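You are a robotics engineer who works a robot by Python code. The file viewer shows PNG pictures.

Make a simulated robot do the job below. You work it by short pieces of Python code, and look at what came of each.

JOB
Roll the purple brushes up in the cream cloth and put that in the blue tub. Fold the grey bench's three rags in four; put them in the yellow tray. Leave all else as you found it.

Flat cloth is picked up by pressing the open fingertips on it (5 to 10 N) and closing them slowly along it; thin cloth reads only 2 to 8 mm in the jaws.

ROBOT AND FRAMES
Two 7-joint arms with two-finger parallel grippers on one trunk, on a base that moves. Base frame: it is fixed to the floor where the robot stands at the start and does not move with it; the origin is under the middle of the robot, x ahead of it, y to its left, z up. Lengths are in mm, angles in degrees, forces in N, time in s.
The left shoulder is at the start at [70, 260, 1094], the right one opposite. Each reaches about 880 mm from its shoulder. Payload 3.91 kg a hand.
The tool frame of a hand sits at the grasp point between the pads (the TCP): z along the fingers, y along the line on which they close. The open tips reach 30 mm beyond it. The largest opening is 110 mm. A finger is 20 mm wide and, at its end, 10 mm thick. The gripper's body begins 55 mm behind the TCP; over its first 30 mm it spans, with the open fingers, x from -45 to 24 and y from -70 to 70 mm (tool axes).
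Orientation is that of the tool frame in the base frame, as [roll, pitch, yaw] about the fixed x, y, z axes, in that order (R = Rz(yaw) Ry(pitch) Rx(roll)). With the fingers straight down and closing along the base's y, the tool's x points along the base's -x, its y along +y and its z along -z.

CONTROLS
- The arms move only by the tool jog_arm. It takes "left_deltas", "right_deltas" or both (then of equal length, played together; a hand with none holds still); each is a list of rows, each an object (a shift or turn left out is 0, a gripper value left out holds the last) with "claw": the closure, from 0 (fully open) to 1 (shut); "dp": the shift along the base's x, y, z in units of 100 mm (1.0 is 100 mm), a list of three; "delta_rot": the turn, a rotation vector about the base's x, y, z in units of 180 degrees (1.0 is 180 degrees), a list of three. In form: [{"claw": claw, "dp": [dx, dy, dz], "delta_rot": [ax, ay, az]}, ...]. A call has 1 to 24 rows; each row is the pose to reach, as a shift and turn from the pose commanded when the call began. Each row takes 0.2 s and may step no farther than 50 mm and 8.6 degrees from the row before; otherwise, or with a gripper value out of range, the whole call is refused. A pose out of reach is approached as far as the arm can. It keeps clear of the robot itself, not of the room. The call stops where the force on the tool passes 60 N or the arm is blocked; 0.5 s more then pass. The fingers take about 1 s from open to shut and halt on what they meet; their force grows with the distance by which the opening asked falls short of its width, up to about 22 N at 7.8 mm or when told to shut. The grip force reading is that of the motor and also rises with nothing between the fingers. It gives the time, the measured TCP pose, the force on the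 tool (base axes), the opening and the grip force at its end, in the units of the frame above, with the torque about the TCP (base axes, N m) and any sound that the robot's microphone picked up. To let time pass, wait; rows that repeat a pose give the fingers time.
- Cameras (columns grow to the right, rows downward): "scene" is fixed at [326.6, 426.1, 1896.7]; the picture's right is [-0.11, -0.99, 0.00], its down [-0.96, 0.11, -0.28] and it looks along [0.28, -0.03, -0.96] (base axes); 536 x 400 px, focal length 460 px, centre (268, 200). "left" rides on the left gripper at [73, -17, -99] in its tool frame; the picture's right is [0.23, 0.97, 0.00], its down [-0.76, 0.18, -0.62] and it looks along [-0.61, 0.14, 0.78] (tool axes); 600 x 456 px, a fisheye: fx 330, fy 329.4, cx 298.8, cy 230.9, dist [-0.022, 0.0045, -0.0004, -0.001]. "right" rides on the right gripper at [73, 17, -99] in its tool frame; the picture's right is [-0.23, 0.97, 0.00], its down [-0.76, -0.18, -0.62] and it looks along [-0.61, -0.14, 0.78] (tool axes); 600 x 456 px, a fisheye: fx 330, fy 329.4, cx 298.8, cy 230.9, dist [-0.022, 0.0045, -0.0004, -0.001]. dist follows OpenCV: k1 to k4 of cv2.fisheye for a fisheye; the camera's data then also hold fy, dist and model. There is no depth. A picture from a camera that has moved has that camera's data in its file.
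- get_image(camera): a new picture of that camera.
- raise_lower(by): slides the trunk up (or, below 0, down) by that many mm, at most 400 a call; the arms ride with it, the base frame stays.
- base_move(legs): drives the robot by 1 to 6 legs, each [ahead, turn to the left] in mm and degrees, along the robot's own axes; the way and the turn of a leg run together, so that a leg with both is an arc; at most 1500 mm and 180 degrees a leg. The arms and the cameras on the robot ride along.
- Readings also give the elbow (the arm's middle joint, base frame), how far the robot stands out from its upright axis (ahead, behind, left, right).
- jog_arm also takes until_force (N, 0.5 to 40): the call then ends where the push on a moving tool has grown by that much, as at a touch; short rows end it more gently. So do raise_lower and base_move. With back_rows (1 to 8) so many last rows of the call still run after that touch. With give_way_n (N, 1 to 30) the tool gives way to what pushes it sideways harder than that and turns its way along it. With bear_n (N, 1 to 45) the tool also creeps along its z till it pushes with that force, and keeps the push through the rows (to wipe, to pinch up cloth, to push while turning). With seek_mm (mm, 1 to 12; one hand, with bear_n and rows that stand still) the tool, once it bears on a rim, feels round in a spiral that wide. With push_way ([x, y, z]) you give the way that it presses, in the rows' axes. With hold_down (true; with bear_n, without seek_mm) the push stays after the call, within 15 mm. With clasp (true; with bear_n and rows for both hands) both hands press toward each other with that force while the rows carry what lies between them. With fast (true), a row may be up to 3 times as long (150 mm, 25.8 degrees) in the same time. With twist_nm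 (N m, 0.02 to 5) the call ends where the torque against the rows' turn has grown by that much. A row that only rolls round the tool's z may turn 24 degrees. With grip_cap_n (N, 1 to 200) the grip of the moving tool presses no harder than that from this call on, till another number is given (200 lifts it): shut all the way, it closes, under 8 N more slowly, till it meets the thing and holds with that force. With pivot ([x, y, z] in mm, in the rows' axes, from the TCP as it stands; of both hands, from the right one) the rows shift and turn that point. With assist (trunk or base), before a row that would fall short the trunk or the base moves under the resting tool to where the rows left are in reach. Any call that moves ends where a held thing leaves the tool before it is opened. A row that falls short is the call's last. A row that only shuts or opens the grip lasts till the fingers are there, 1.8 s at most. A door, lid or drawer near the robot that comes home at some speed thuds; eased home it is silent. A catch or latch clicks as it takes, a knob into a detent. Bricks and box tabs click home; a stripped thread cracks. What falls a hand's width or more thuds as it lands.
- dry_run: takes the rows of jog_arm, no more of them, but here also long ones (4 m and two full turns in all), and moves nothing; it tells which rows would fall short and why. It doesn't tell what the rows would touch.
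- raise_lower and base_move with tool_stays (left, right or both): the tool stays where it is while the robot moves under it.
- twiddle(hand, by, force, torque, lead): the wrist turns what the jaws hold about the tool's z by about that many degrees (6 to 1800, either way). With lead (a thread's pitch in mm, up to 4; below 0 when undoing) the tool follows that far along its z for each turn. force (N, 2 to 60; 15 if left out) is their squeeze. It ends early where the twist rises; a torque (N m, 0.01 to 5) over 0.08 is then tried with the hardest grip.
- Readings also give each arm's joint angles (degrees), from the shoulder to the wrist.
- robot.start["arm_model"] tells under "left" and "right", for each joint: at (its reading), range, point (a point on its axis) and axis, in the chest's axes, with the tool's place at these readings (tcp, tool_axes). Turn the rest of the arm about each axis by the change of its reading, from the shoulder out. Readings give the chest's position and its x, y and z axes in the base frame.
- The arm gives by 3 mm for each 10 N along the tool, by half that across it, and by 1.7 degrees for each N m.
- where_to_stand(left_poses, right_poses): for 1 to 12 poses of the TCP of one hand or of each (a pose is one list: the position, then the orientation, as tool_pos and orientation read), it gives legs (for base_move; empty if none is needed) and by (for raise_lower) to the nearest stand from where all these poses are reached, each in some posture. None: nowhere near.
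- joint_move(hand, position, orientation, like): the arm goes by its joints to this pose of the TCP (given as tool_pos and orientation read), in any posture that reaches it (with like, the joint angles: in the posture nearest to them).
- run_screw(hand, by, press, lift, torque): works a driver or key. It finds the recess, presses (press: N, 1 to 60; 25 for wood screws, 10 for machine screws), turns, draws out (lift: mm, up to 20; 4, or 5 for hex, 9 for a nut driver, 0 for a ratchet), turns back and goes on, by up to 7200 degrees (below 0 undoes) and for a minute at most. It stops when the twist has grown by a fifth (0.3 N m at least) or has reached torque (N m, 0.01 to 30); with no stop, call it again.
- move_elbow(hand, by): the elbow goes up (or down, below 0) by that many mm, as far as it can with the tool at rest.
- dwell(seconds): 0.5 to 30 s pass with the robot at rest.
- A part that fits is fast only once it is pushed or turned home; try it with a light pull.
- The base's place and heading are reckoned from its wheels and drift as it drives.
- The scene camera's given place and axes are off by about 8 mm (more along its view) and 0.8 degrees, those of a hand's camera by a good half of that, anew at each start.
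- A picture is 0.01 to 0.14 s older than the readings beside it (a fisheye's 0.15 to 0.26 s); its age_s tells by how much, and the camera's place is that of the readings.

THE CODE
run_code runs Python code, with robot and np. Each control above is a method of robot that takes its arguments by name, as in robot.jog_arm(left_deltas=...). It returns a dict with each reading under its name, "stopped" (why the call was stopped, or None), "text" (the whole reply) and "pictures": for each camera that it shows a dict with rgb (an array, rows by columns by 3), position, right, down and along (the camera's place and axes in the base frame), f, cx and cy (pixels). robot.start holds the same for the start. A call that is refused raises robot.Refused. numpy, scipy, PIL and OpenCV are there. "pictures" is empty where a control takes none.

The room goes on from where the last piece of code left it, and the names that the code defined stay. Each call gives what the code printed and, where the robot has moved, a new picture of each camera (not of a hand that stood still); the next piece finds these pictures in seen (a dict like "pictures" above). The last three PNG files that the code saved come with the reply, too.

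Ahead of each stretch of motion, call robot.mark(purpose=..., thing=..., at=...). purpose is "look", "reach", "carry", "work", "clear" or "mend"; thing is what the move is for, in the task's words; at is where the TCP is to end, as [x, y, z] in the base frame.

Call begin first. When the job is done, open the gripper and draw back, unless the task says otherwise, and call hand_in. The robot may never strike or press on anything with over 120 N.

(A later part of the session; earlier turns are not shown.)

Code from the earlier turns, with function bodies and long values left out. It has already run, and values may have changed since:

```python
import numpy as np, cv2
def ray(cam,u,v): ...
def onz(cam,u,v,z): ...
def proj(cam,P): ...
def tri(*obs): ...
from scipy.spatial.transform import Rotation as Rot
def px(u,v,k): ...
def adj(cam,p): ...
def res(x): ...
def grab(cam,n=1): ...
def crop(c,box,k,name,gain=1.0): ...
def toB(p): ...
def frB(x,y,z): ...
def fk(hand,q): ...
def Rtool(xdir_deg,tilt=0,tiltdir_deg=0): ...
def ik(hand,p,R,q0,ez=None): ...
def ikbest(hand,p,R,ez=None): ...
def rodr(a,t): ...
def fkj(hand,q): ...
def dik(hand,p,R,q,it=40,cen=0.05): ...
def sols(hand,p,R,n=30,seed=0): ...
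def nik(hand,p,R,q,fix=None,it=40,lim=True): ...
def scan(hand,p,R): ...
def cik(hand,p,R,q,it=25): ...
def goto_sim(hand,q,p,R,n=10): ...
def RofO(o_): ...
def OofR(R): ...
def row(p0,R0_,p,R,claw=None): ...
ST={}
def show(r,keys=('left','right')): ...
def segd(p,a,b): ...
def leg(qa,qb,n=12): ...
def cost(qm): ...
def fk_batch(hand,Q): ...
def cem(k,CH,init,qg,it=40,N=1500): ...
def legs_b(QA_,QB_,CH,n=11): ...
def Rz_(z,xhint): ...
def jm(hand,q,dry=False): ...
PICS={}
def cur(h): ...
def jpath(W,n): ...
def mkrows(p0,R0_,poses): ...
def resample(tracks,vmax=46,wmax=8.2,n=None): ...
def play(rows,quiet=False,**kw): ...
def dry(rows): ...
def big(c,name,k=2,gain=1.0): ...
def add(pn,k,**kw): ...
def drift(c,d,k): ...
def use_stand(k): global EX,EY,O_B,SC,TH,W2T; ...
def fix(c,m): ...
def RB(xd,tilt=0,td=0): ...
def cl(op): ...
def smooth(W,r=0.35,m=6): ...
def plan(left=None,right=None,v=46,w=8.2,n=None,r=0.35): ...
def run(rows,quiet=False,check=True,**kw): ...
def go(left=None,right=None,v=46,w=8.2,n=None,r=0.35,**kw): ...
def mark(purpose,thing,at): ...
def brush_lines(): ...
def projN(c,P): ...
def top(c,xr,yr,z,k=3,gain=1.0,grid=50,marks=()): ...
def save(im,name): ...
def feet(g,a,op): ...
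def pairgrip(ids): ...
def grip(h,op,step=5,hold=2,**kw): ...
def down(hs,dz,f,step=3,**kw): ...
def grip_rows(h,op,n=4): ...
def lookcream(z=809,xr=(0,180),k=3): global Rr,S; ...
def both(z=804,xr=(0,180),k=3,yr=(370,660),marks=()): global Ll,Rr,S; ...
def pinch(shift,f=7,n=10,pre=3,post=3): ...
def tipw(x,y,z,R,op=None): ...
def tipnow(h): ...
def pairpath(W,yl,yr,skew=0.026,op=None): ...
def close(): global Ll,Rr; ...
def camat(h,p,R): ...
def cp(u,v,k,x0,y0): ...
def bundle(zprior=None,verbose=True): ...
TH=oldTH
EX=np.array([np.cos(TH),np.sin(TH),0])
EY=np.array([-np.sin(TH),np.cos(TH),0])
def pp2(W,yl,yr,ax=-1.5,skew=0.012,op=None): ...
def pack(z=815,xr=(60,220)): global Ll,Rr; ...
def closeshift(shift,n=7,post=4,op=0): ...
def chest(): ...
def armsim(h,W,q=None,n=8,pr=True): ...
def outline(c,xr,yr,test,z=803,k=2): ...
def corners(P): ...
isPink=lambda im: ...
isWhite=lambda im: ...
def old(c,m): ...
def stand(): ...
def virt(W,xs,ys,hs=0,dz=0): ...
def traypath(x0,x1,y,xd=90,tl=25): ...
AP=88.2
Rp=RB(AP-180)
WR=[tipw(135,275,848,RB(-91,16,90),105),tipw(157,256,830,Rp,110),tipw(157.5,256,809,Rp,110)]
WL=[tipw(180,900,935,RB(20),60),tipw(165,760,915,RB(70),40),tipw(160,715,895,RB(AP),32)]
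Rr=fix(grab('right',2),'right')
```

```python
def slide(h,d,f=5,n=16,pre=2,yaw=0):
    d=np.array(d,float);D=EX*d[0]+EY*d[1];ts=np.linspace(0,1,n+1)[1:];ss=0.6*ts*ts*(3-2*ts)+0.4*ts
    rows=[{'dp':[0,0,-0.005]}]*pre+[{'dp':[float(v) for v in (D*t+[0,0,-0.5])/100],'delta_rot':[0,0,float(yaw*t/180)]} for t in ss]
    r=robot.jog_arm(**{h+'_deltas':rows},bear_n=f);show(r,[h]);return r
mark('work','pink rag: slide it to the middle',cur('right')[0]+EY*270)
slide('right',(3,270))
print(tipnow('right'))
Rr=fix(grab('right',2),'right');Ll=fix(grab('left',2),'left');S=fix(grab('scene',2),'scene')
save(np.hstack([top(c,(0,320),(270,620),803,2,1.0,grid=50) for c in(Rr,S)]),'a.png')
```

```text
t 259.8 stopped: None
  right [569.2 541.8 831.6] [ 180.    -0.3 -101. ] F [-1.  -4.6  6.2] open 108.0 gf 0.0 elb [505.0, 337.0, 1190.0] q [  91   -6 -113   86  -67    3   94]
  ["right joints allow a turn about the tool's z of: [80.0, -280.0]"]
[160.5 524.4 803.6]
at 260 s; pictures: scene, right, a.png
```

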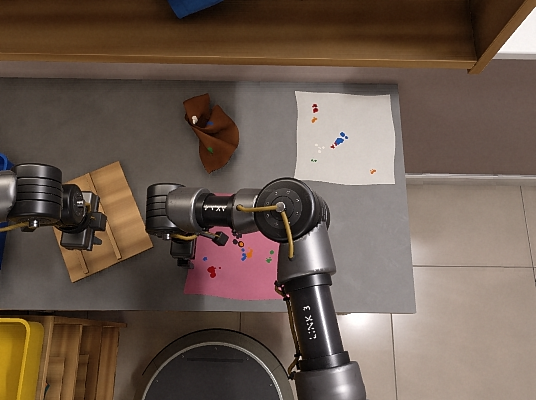

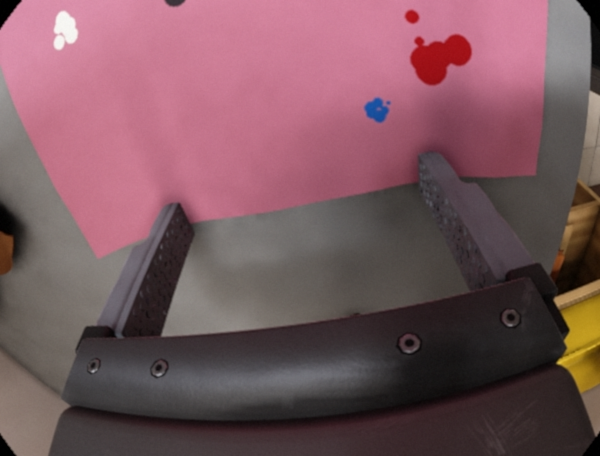

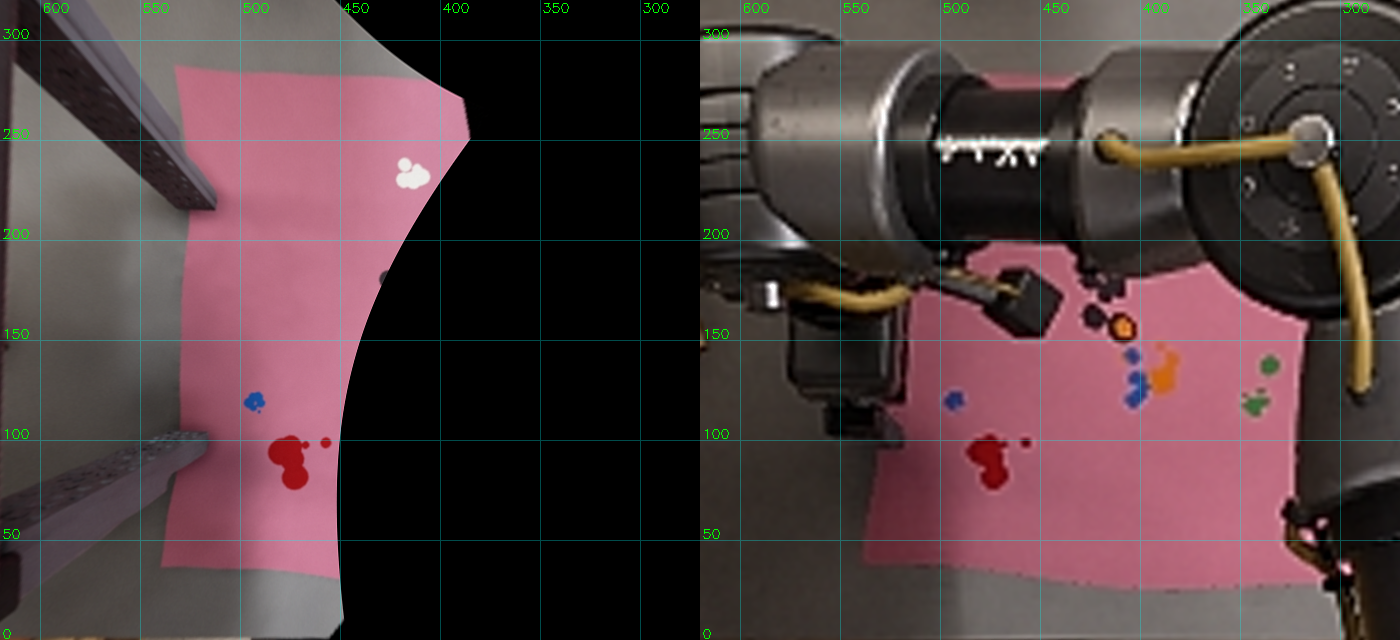

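```python
AP=88.0
Rl,Rp=RB(AP),RB(AP-180)
WR=[tipw(160,522,835,Rp,100),tipw(155,380,850,Rp,60),tipw(153.5,305,835,Rp,34),tipw(153.5,305,814,Rp,32)]
WL=[tipw(160,712,893,Rl,32),tipw(161,590,875,Rl,32),tipw(161,502,840,Rl,32),tipw(161,502,814,Rl,32)]
mark('reach','pink rag: ends of its centre line',WL[-1][0])
go(left=WL,right=WR,v=36)
print(tipnow('left'),tipnow('right'))
Rr=fix(grab('right',2),'right');Ll=fix(grab('left',2),'left');S=fix(grab('scene',2),'scene')
mk=feet(tipnow('left'),AP,32)+feet(tipnow('right'),AP,32)
save(np.hstack([top(c,(0,320),(260,560),803,2.2,1.0,grid=50,marks=mk) for c in(Ll,Rr)]),'a.png')
```

```text
t 261.8 stopped: None
  left [566.6 519.4 841.7] [180.   -0.1  79. ] F [-0.2  0.4 -0.3] open 32.2 gf 0.1 elb [581.0, 736.0, 1198.0] q [  92   -2 -112   91  -68    2   93]
  right [528.2 327.9 840.3] [-179.9    0.  -100.9] F [-0.7  0.2  0.2] open 31.4 gf 0.1 elb [447.0, 132.0, 1206.0] q [  94   26 -117  110  -65   -5   83]
  ["left joints allow a turn about the tool's z of: [280.0, -80.0]", "right joints allow a turn about the tool's z of: [90.0, -260.0]"]
[161.5 502.1 813.7] [153.7 306.9 812.3]
at 262 s; pictures: scene, right, left, a.png
```

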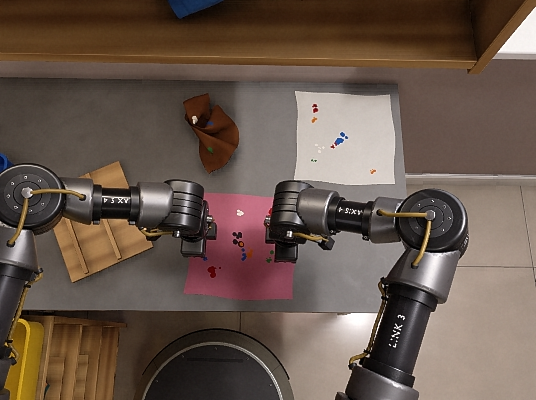

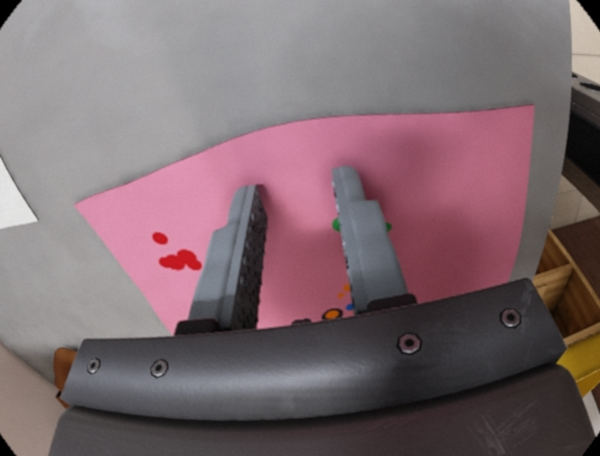

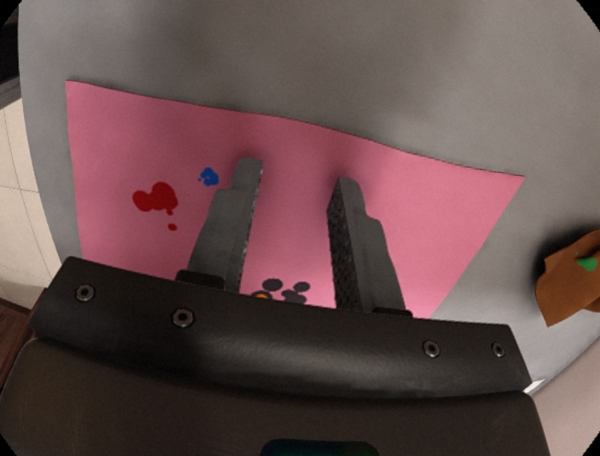

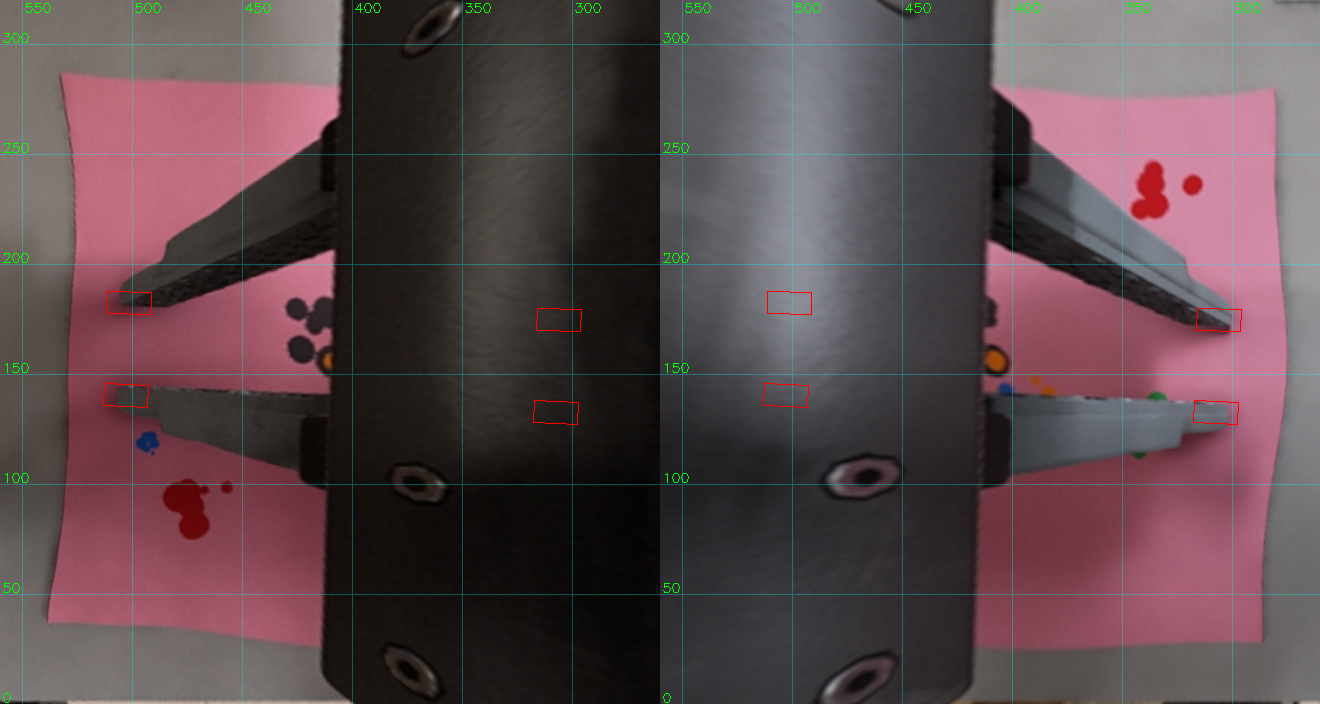

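```python
go(left=[tipw(161,502,805,Rl,32)],right=[tipw(154,306,805,Rp,32)],v=6,quiet=True)
r=pinch({'left':[0,0,0],'right':[0,0,0]},f=7,n=10,pre=3,post=3)
print(tipnow('left'),tipnow('right'))
Rr=fix(grab('right',2),'right');Ll=fix(grab('left',2),'left')
save(np.hstack([top(c,(0,320),(260,560),803,2.2,1.0,grid=50) for c in(Ll,Rr)]),'a.png')
```

```text
t 268.1 stopped: None
  left [565.3 519.  831.1] [180.   0.  79.] F [0.5 0.5 6.8] open 2.4 gf 13.5 elb [580.0, 734.0, 1188.0] q [  91   -3 -113   90  -67    1   92]
  right [527.5 327.5 831.5] [ 180.     0.4 -101.2] F [-2.   1.9  5.3] open 2.2 gf 22.2 elb [446.0, 131.0, 1198.0] q [  93   26 -117  109  -65   -6   82]
  ["left joints allow a turn about the tool's z of: [280.0, -80.0]", "right joints allow a turn about the tool's z of: [90.0, -260.0]"]
[160.2 501.4 803.1] [153.  306.6 803.5]
at 268 s; pictures: scene, right, left, a.png
```

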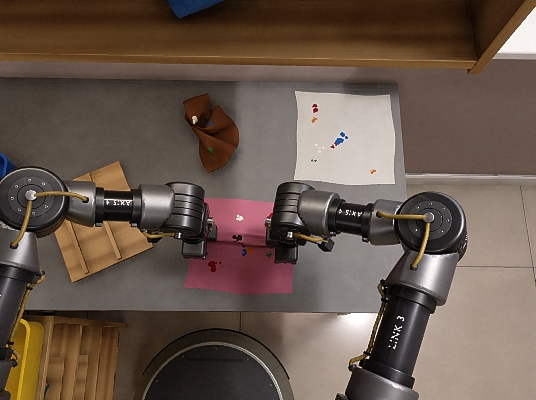

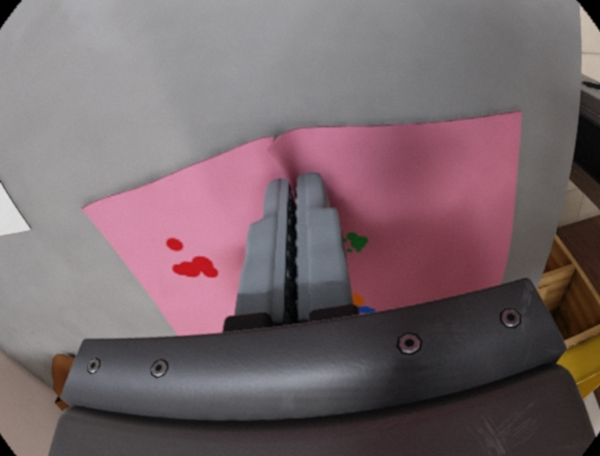

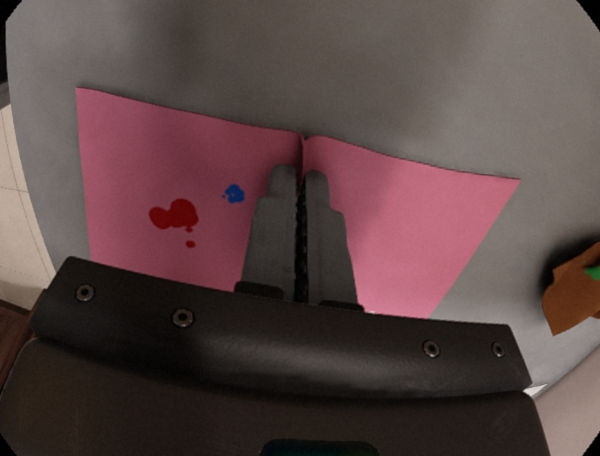

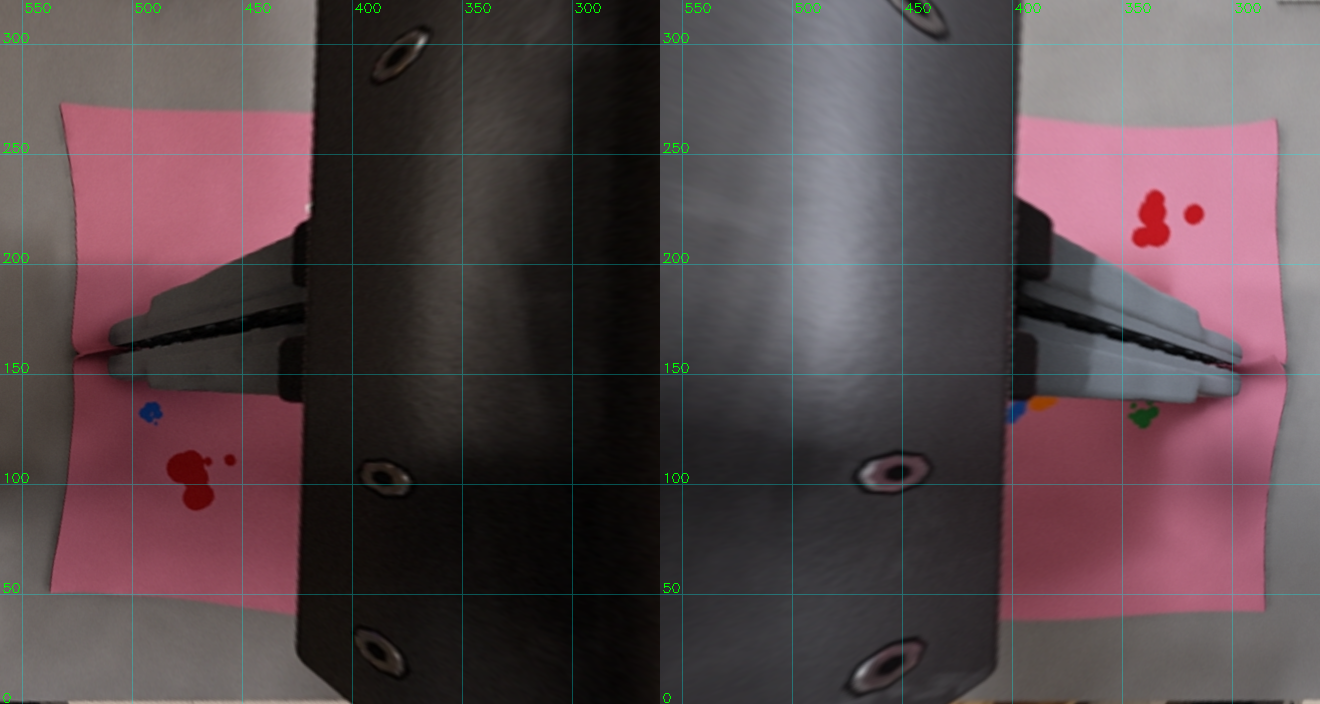

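```python
def pair(W,op=None):
    "W: (xc,yc,z,tilt[,op]); keeps the hands' present offset; tilt>0: fingers point away from the robot"
    a,b=tipnow('left'),tipnow('right');d=(a-b)[:2]/2;ang=PA['ang'];out={'left':[],'right':[]}
    for w in W:
        x,y,z,t=w[:4];o_=w[4] if len(w)>4 else op;td=ang-90 if t>=0 else ang+90
        out['left'].append(tipw(x+d[0],y+d[1],z,RB(ang,abs(t),td),o_));out['right'].append(tipw(x-d[0],y-d[1],z,RB(ang-180,abs(t),td),o_))
    return out
PA={'ang':88.0}
W=pair([(157,404,830,0),(175,415,915,0),(240,435,938,0),(292,445,932,0)])
mark('work','pink rag: first fold',tipw(125,545,808,Rl)[0])
go(**W,v=24,grip_cap_n=200)
print(tipnow('left'),tipnow('right'))
Rr=fix(grab('right',2),'right');Ll=fix(grab('left',2),'left')
```

```text
t 270.6 stopped: None
  left [706.1 538.7 956.5] [180.   0.  79.] F [ 0.  -0.4 -0.2] open 2.2 gf 22.0 elb [571.0, 734.0, 1277.0] q [ 105   -3 -118   65  -69   26   68]
  right [668.6 346.1 957.1] [-180.     0.  -100.7] F [ 0.1  0.8 -0.1] open 2.2 gf 21.7 elb [475.0, 216.0, 1286.0] q [ 106   12 -118   78  -69   20   66]
  ["left joints allow a turn about the tool's z of: [260.0, -110.0]", "right joints allow a turn about the tool's z of: [110.0, -250.0]"]
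[296.2 543.  928.5] [289.4 346.9 929.1]
at 271 s; pictures: scene, right, left
```

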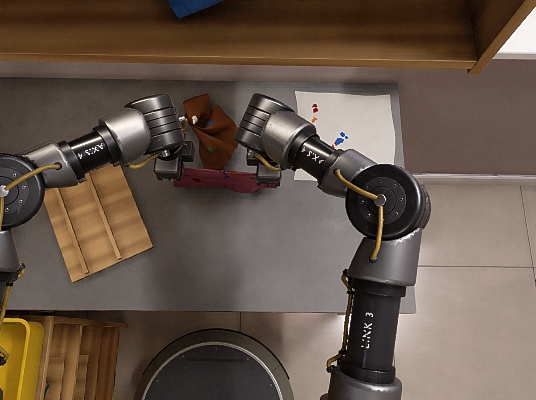

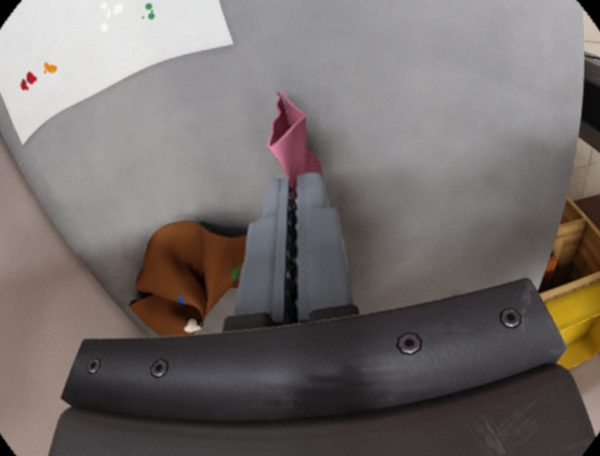

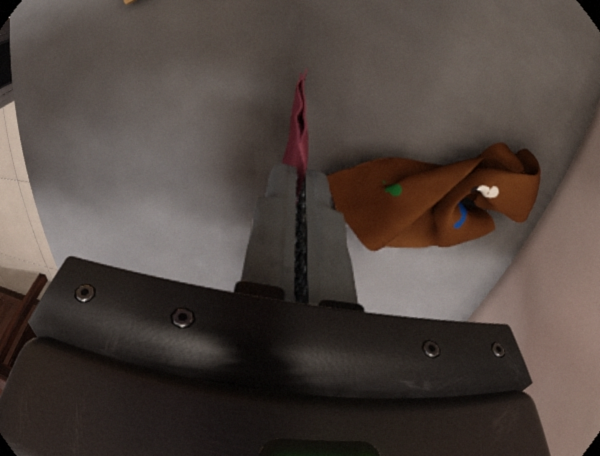

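```python
PICS['bL']=Ll;PICS['bR']=Rr
W=pair([(268,445,912,2),(222,445,880,8),(172,445,843,16),(138,445,818,23),(122,445,810.5,25)])
go(**W,v=20,r=0.4)
print(tipnow('left'),tipnow('right'))
Rr=fix(grab('right',2),'right');Ll=fix(grab('left',2),'left');S=fix(grab('scene',2),'scene')
save(np.hstack([top(c,(60,300),(300,600),805,1.8,1.0,grid=50) for c in(Ll,Rr,S)]),'a.png')
```

```text
t 275.8 stopped: None
  left [526.  567.5 836.3] [155.    0.1  78.9] F [ 0.   0.  -0.5] open 2.2 gf 22.1 elb [572.0, 710.0, 1208.0] q [  94   -7 -123  119  -73  -33  126]
  right [487.9 375.8 835.8] [-155.2   -0.4 -101.3] F [-0.2  0.5  0.1] open 2.2 gf 22.0 elb [490.0, 229.0, 1204.0] q [  94   10 -127  131  -73  -41  123]
  ["left joints allow a turn about the tool's z of: [300.0, -40.0]", "right joints allow a turn about the tool's z of: [50.0, -290.0]"]
[125.6 542.7 810.9] [118.  347.2 810.4]
at 276 s; pictures: scene, right, left, a.png
```

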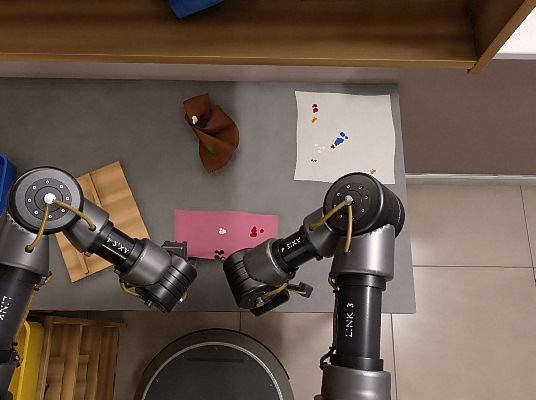

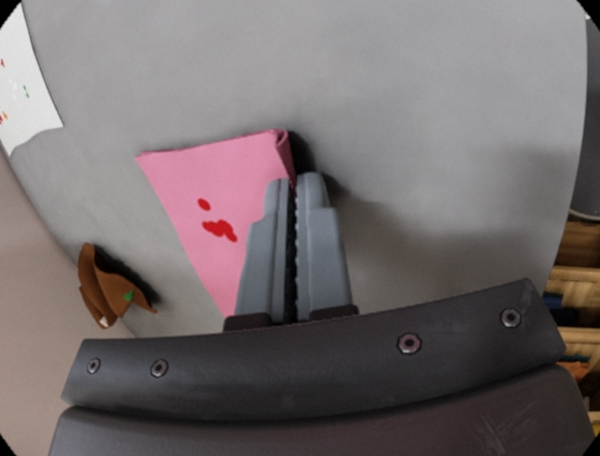

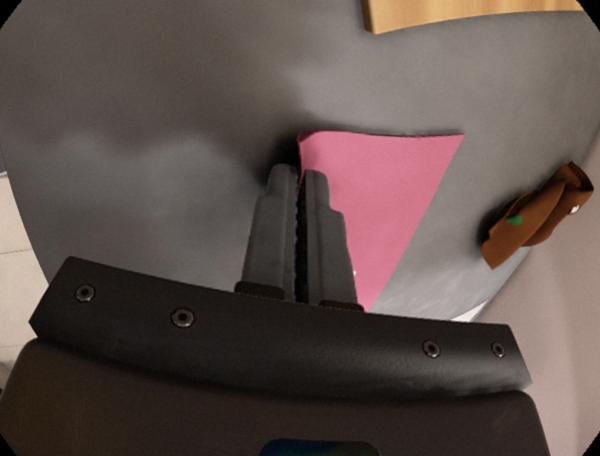

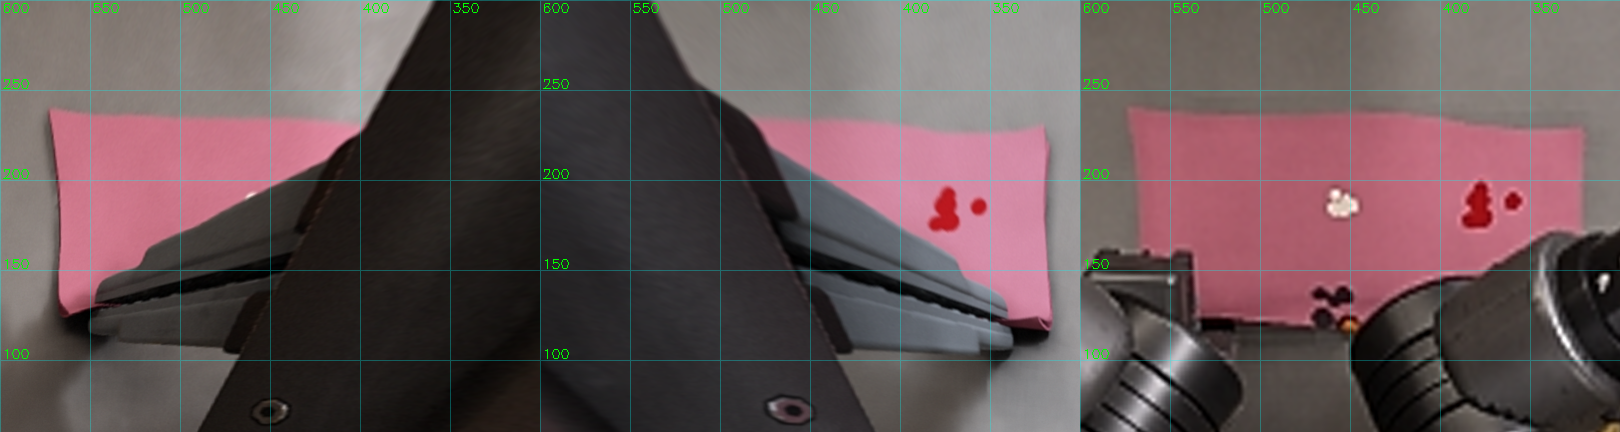

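```python
W=pair([(112,445,812,25,24),(103,445,832,22,32)])
A2=-2.0
W['left']+=[tipw(140,510,868,RB(50,8,0),36),tipw(172,446,850,RB(A2),36)]
W['right']+=[tipw(110,300,865,RB(-92,12,0),50),tipw(140,215,875,RB(-90,15,90),70)]
mark('clear','pink rag',W['left'][1][0])
rows=plan(left=W['left'][:1],right=W['right'][:1],n=4);run(rows,quiet=True)
mark('reach','pink rag: middle of the folded strip',W['left'][-1][0])
go(left=W['left'][1:],right=W['right'][1:],v=30)
print(tipnow('left'),tipnow('right'))
Rr=fix(grab('right',2),'right');Ll=fix(grab('left',2),'left');S=fix(grab('scene',2),'scene')
save(np.vstack([top(c,(80,270),(290,600),805,2.6,1.0,grid=50,marks=feet(tipnow('left'),A2,36)) for c in(Ll,Rr)]),'a.png')
```

```text
t 280.4 stopped: None
  left [567.8 462.5 878.2] [179.9  -0.1 -11.1] F [-0.2  0.5 -0.2] open 36.2 gf 0.0 elb [551.0, 675.0, 1255.0] q [ 102  -13 -121   84  -58   15    7]
  right [499.1 233.1 902.4] [180.   15.  -99.2] F [-0.3 -0.4 -0.2] open 70.3 gf 0.0 elb [325.0, 15.0, 1242.0] q [ 104   51 -120  117  -56    7   63]
  ["left joints allow a turn about the tool's z of: [130.0, -170.0]", "right joints allow a turn about the tool's z of: [110.0, -230.0]"]
[171.6 446.  850.2] [139.8 215.9 875.4]
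at 280 s; pictures: scene, right, left, a.png
```

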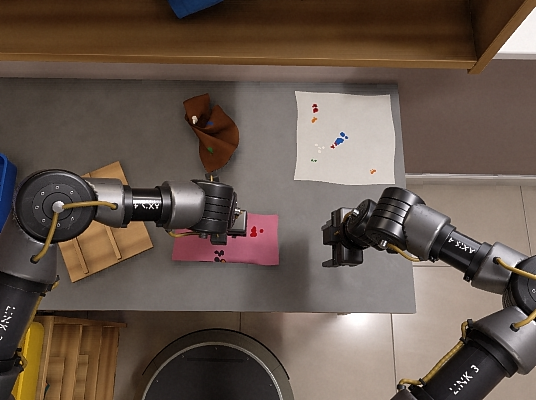

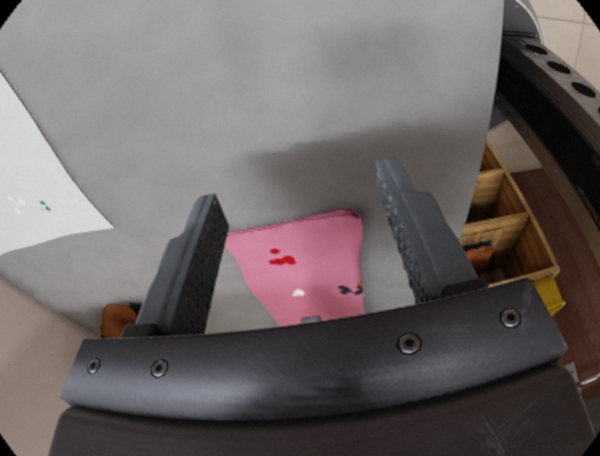

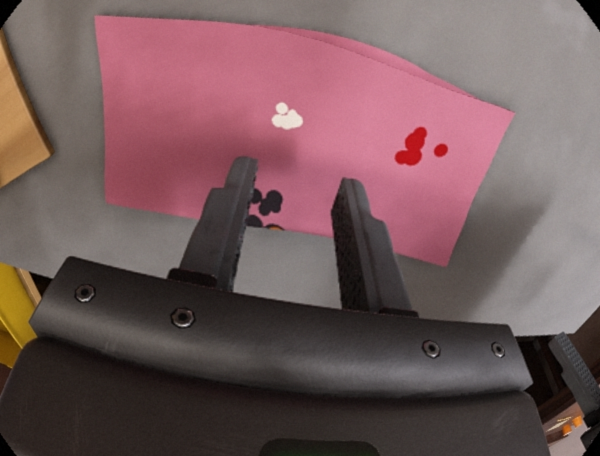

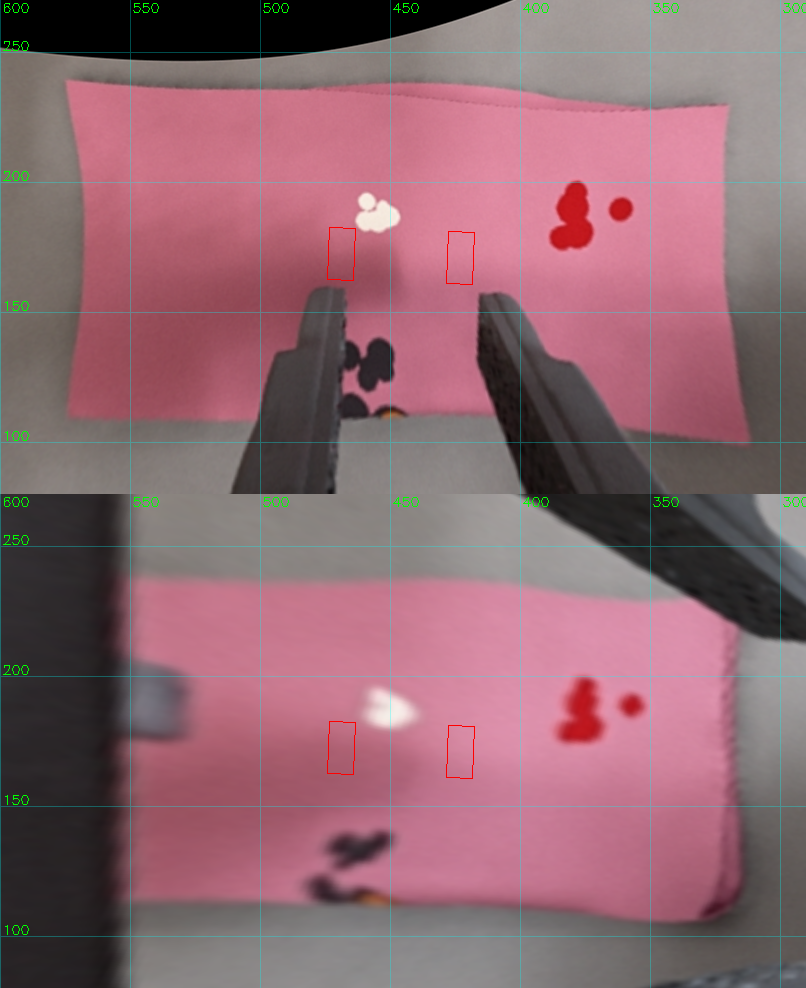

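```python
R2=RB(A2)
mark('reach','pink rag: middle of the folded strip',tipw(173,446.5,804,R2)[0])
go(left=[tipw(173,446.5,815,R2,36),tipw(173,446.5,806.5,R2,36)],v=14,quiet=True)
r=pinch({'left':[0,0,0]},f=8,n=11,pre=3,post=3)
print(tipnow('left'))
Rr=fix(grab('right',2),'right');Ll=fix(grab('left',2),'left')
crop(Rr,(200,170,400,330),5,'b.png')
save(top(Ll,(80,270),(290,600),805,3,1.0,grid=50),'a.png')
```

```text
t 287.8 stopped: None
  left [569.5 462.3 831.6] [179.7  -0.2 -11.2] F [-0.6 -0.1 10.1] open 2.4 gf 16.4 elb [555.0, 673.0, 1210.0] q [  95  -13 -121   80  -59   10    3]
  ["left joints allow a turn about the tool's z of: [190.0, -180.0]"]
[173.4 445.9 803.6]
at 288 s; pictures: scene, left, b.png, a.png
```

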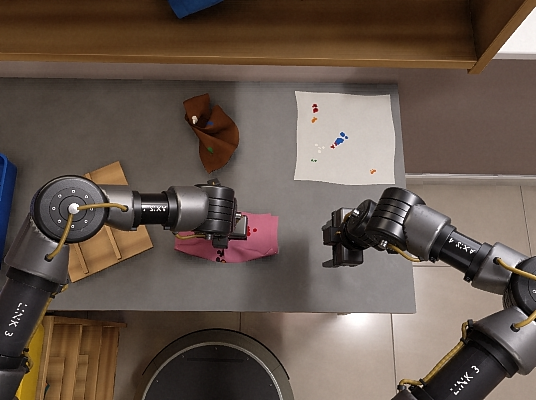

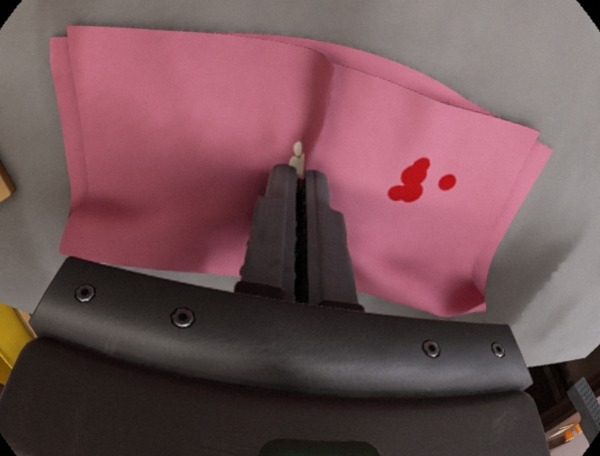

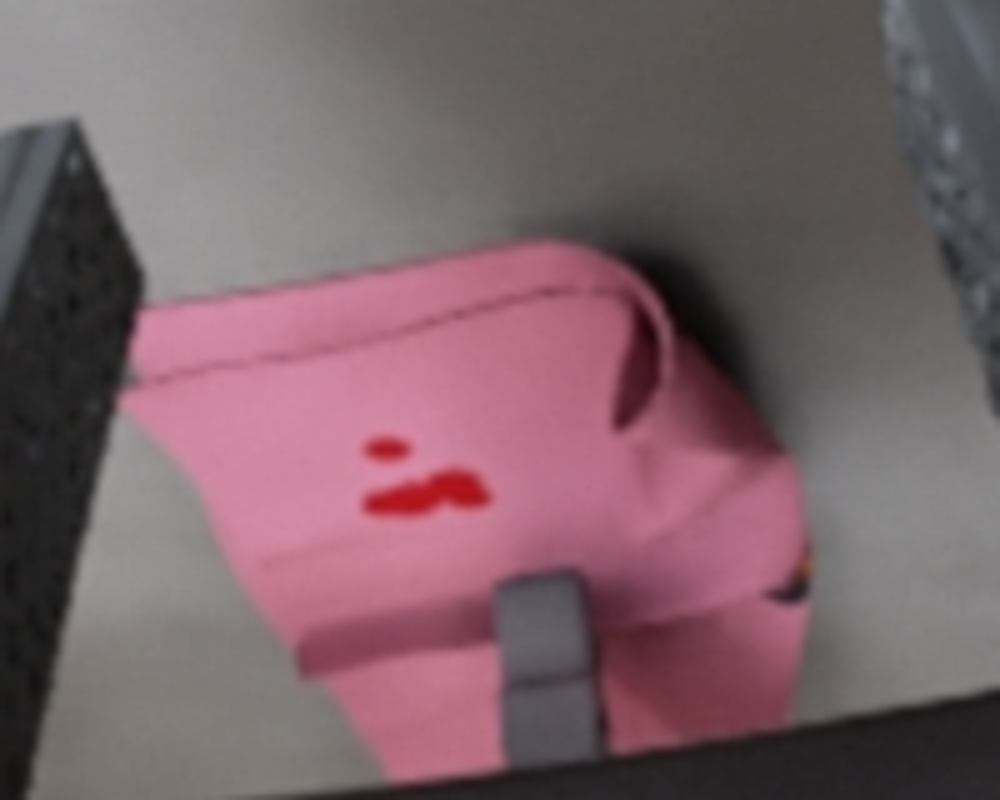

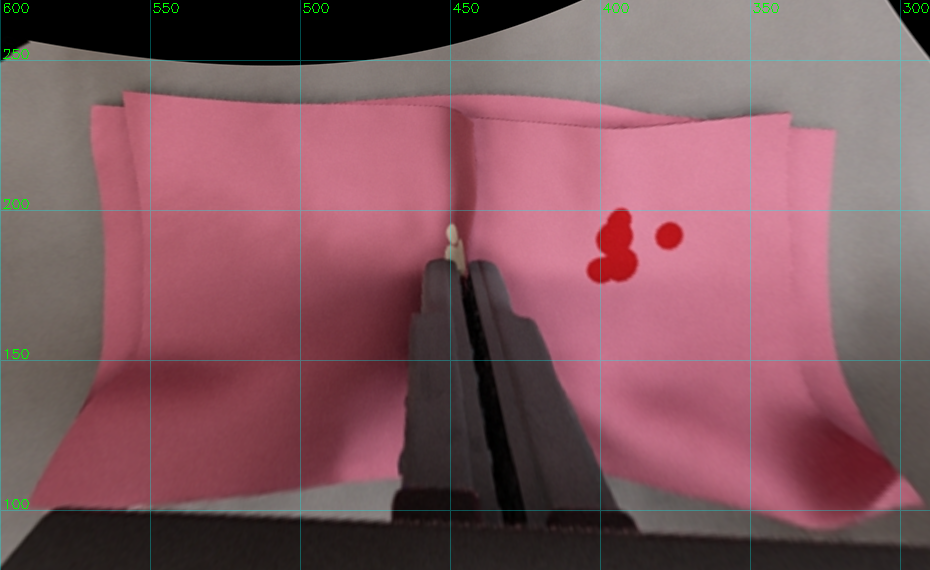

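```python
def leanw(x,y,z,xd,t,td,op):
    "(x,y,z): the lowest edge of the fingertips; the fingers point toward td by t (about the closing line)"
    u=np.array([np.cos(np.radians(td)),np.sin(np.radians(td))]);c,s_=np.cos(np.radians(t)),np.sin(np.radians(t))
    return tipw(x+u[0]*10*c,y+u[1]*10*c,z+10*s_,RB(xd,t,td),op)
for tf,tn in((14,14),(12,18),(14,10),(10,10)):
    WL=[tipw(200,446,840,RB(A2,7,178)),leanw(236,447,803,A2,tf,A2+180,34),leanw(236,447,803,A2,tf,A2+180,0),leanw(236,447,940,A2,tf,A2+180,0)]
    WR=[tipw(110,300,870,RB(-45,7,0)),leanw(114,446,803,A2,tn,A2,34),leanw(114,446,803,A2,tn,A2,0),leanw(114,446,940,A2,tn,A2,0)]
    t=robot.dry_run(left_deltas=mkrows(*cur('left'),[(w[0],w[1],None) for w in WL]),right_deltas=mkrows(*cur('right'),[(w[0],w[1],None) for w in WR]))['text']
    print(tf,tn,t[:500])
armsim('left',WL);armsim('right',WR)
```

```text
14 14 every row is in reach
12 18 every row is in reach
14 10 every row is in reach
10 10 every row is in reach
[203. 446. 868.] err 0.0 q [  97.  -15. -120.   66.  -64.   25.   -8.] elb [ 121.  641. 1221.] wr [ 226.  445. 1056.]
[231. 447. 832.] err 0.0 q [  91.  -20. -128.   48.  -63.   35.  -18.] elb [ 109.  609. 1181.] wr [ 264.  446. 1019.]
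[231. 447. 832.] err 0.0 q [  91.  -20. -128.   48.  -64.   35.  -18.] elb [ 109.  609. 1180.] wr [ 264.  446. 1019.]
[231. 447. 969.] err 0.0 q [ 106.  -17. -120.   57.  -71.   42.  -17.] elb [ 106.  625. 1279.] wr [ 264.  446. 1156.]
[107. 300. 898.] err 0.0 q [ 105.   27. -121.  130.  -64.  -11.   52.] elb [  92.   93. 1270.] wr [  83.  300. 1086.]
[119. 446. 832.] err 0.0 q [  96.    2. -121.  113.  -63.  -15.   20.] elb [ 133.  257. 1217.] wr [  86.  447. 1019.]
[119. 446. 832.] err 0.0 q [  96.    2. -121.  113.  -63.  -15.   20.] elb [ 133.  257. 1217.] wr [  86.  447. 1019.]
[119. 446. 969.] err 0.0 q [ 112.    5. -110.  121.  -68.    1.   25.] elb [ 109.  237. 1330.] wr [  86.  447. 1156.]
at 288 s; pictures: scene
```

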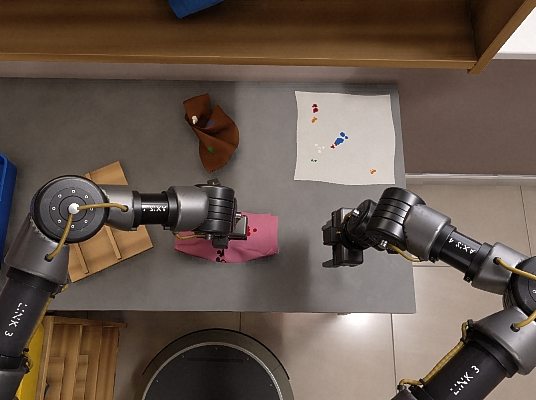

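```python
mark('mend','pink rag: take both layers at the open edge',leanw(236,447,804,A2,14,A2+180,34)[0])
go(left=[tipw(171,446,807,R2,0),tipw(165,446.3,807,R2,0)],v=4,quiet=True)
pr,Rr_=cur('right')
go(left=[tipw(165,446.3,808,R2,16)],n=3,quiet=True)
WL=[tipw(168,446,835,R2,24),tipw(205,446,838,RB(A2,9,178),32),leanw(236,447,822,A2,14,A2+180,34)]
WR=[tipw(132,240,873,RB(-75,10,80),60),tipw(115,290,868,RB(-35,8,10),45),leanw(114,330,855,A2,12,A2,34)]
go(left=WL,right=WR,v=24)
print(tipnow('left'),tipnow('right'))
Rr=fix(grab('right',2),'right');Ll=fix(grab('left',3),'left')
save(top(Ll,(80,270),(290,600),805,3,1.0,grid=50,marks=feet((226,447),A2,34)),'a.png')
crop(Ll,(130,40,470,300),3,'b.png',1.1)
```

```text
t 293.2 stopped: None
  left [628.2 453.1 850.9] [179.9  14.  -11. ] F [ 0.   0.4 -0.2] open 32.9 gf 0.0 elb [525.0, 623.0, 1191.0] q [  93  -22 -134   45  -62   46  -18]
  right [496.4 355.9 884. ] [179.7 -12.  -10.9] F [-0.3 -0.1  0. ] open 33.4 gf 0.0 elb [459.0, 165.0, 1260.0] q [ 103   20 -121  129  -65  -18   15]
  ["left joints allow a turn about the tool's z of: [170.0, -200.0]", "right joints allow a turn about the tool's z of: [150.0, -180.0]"]
[225.9 446.4 823.7] [123.6 329.2 856.6]
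at 293 s; pictures: scene, right, left, a.png, b.png
```

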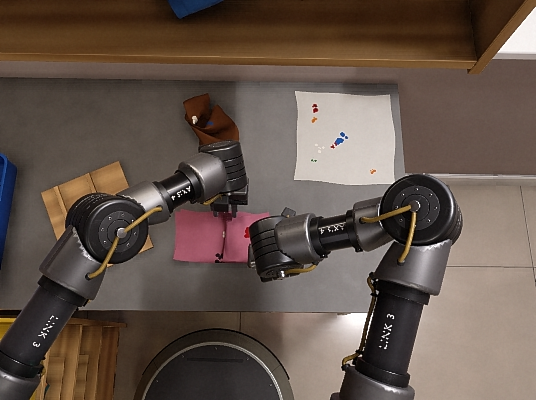

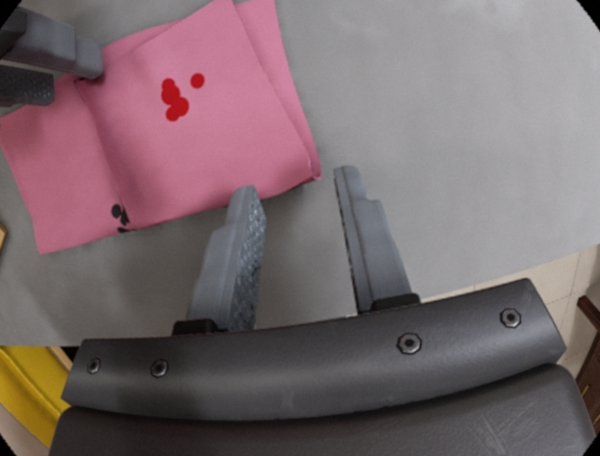

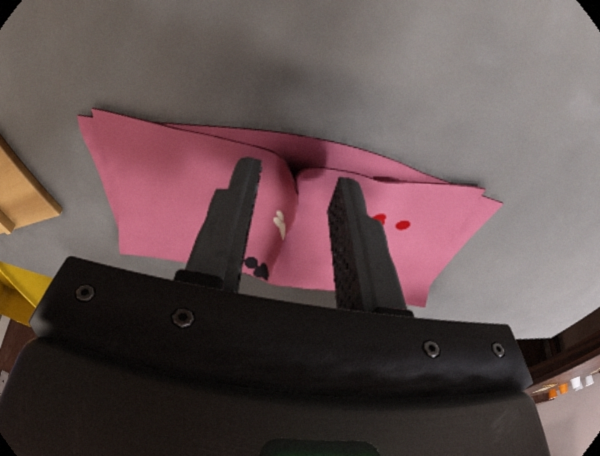

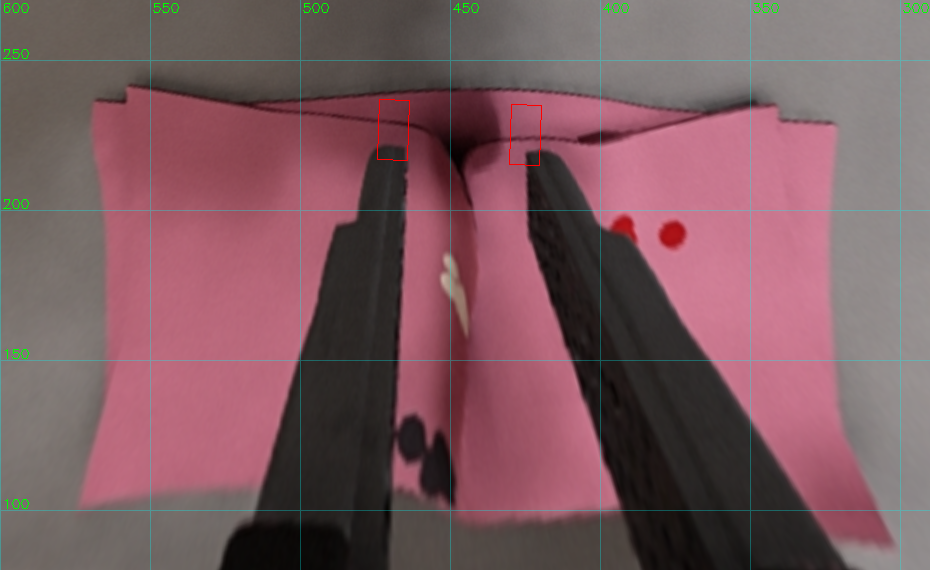

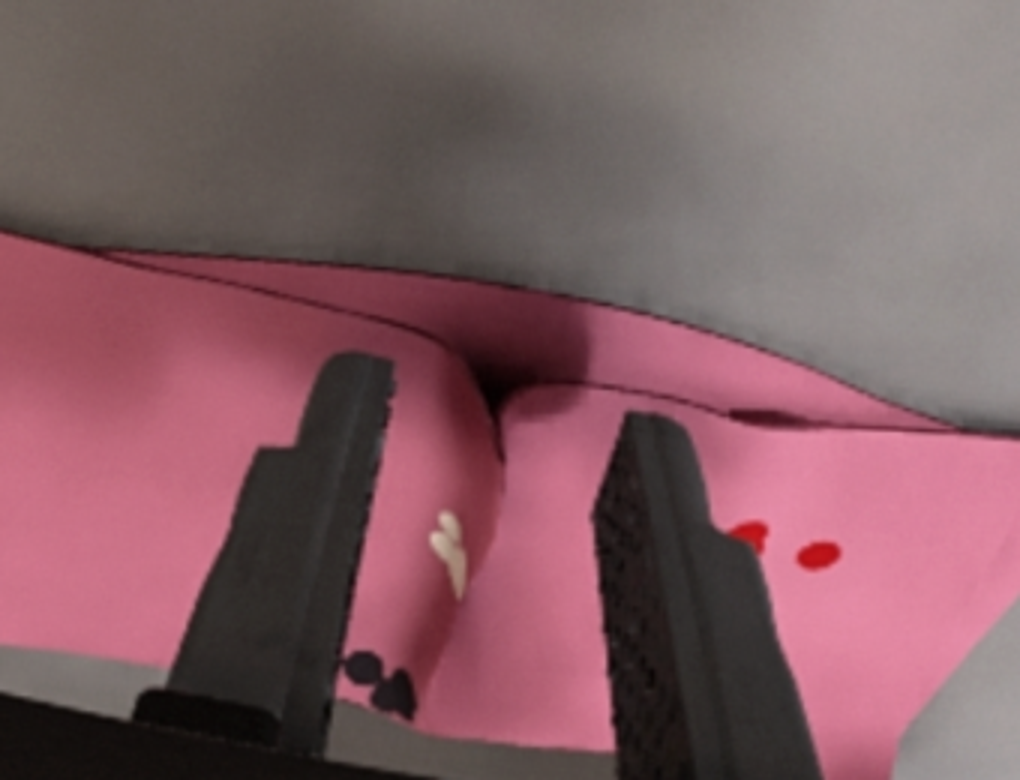

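```python
w=leanw(237.5,445.5,804.5,A2,12,A2+180,34)
go(left=[w],v=8)
print(tipnow('left'))
r=pinch({'left':[0,0,0]},f=7,n=11,pre=3,post=3)
print(tipnow('left'))
Rr=fix(grab('right',2),'right');Ll=fix(grab('left',3),'left')
save(top(Ll,(80,270),(290,600),804,3,1.0,grid=50),'a.png')
crop(Ll,(170,60,430,260),4,'b.png',1.1);crop(Rr,(0,0,330,280),3,'c.png',1.1)
```

```text
t 294.3 stopped: None
  left [629.  453.7 834.5] [-179.9   11.8  -11. ] F [-0.1  0.3 -0.1] open 32.9 gf 0.1 elb [527.0, 627.0, 1183.0] q [  92  -22 -133   46  -61   41  -17]
  ["left joints allow a turn about the tool's z of: [170.0, -200.0]"]
[227.7 447.2 807.1]
t 299.7 stopped: None
  left [628.3 452.7 832.5] [179.9  12.  -11.3] F [-0.2 -0.2  6.9] open 3.1 gf 19.0 elb [525.0, 624.0, 1180.0] q [  91  -22 -134   45  -60   42  -17]
  ["left joints allow a turn about the tool's z of: [170.0, -200.0]"]
[227.1 446.  805.1]
at 300 s; pictures: scene, left, a.png, b.png, c.png
```

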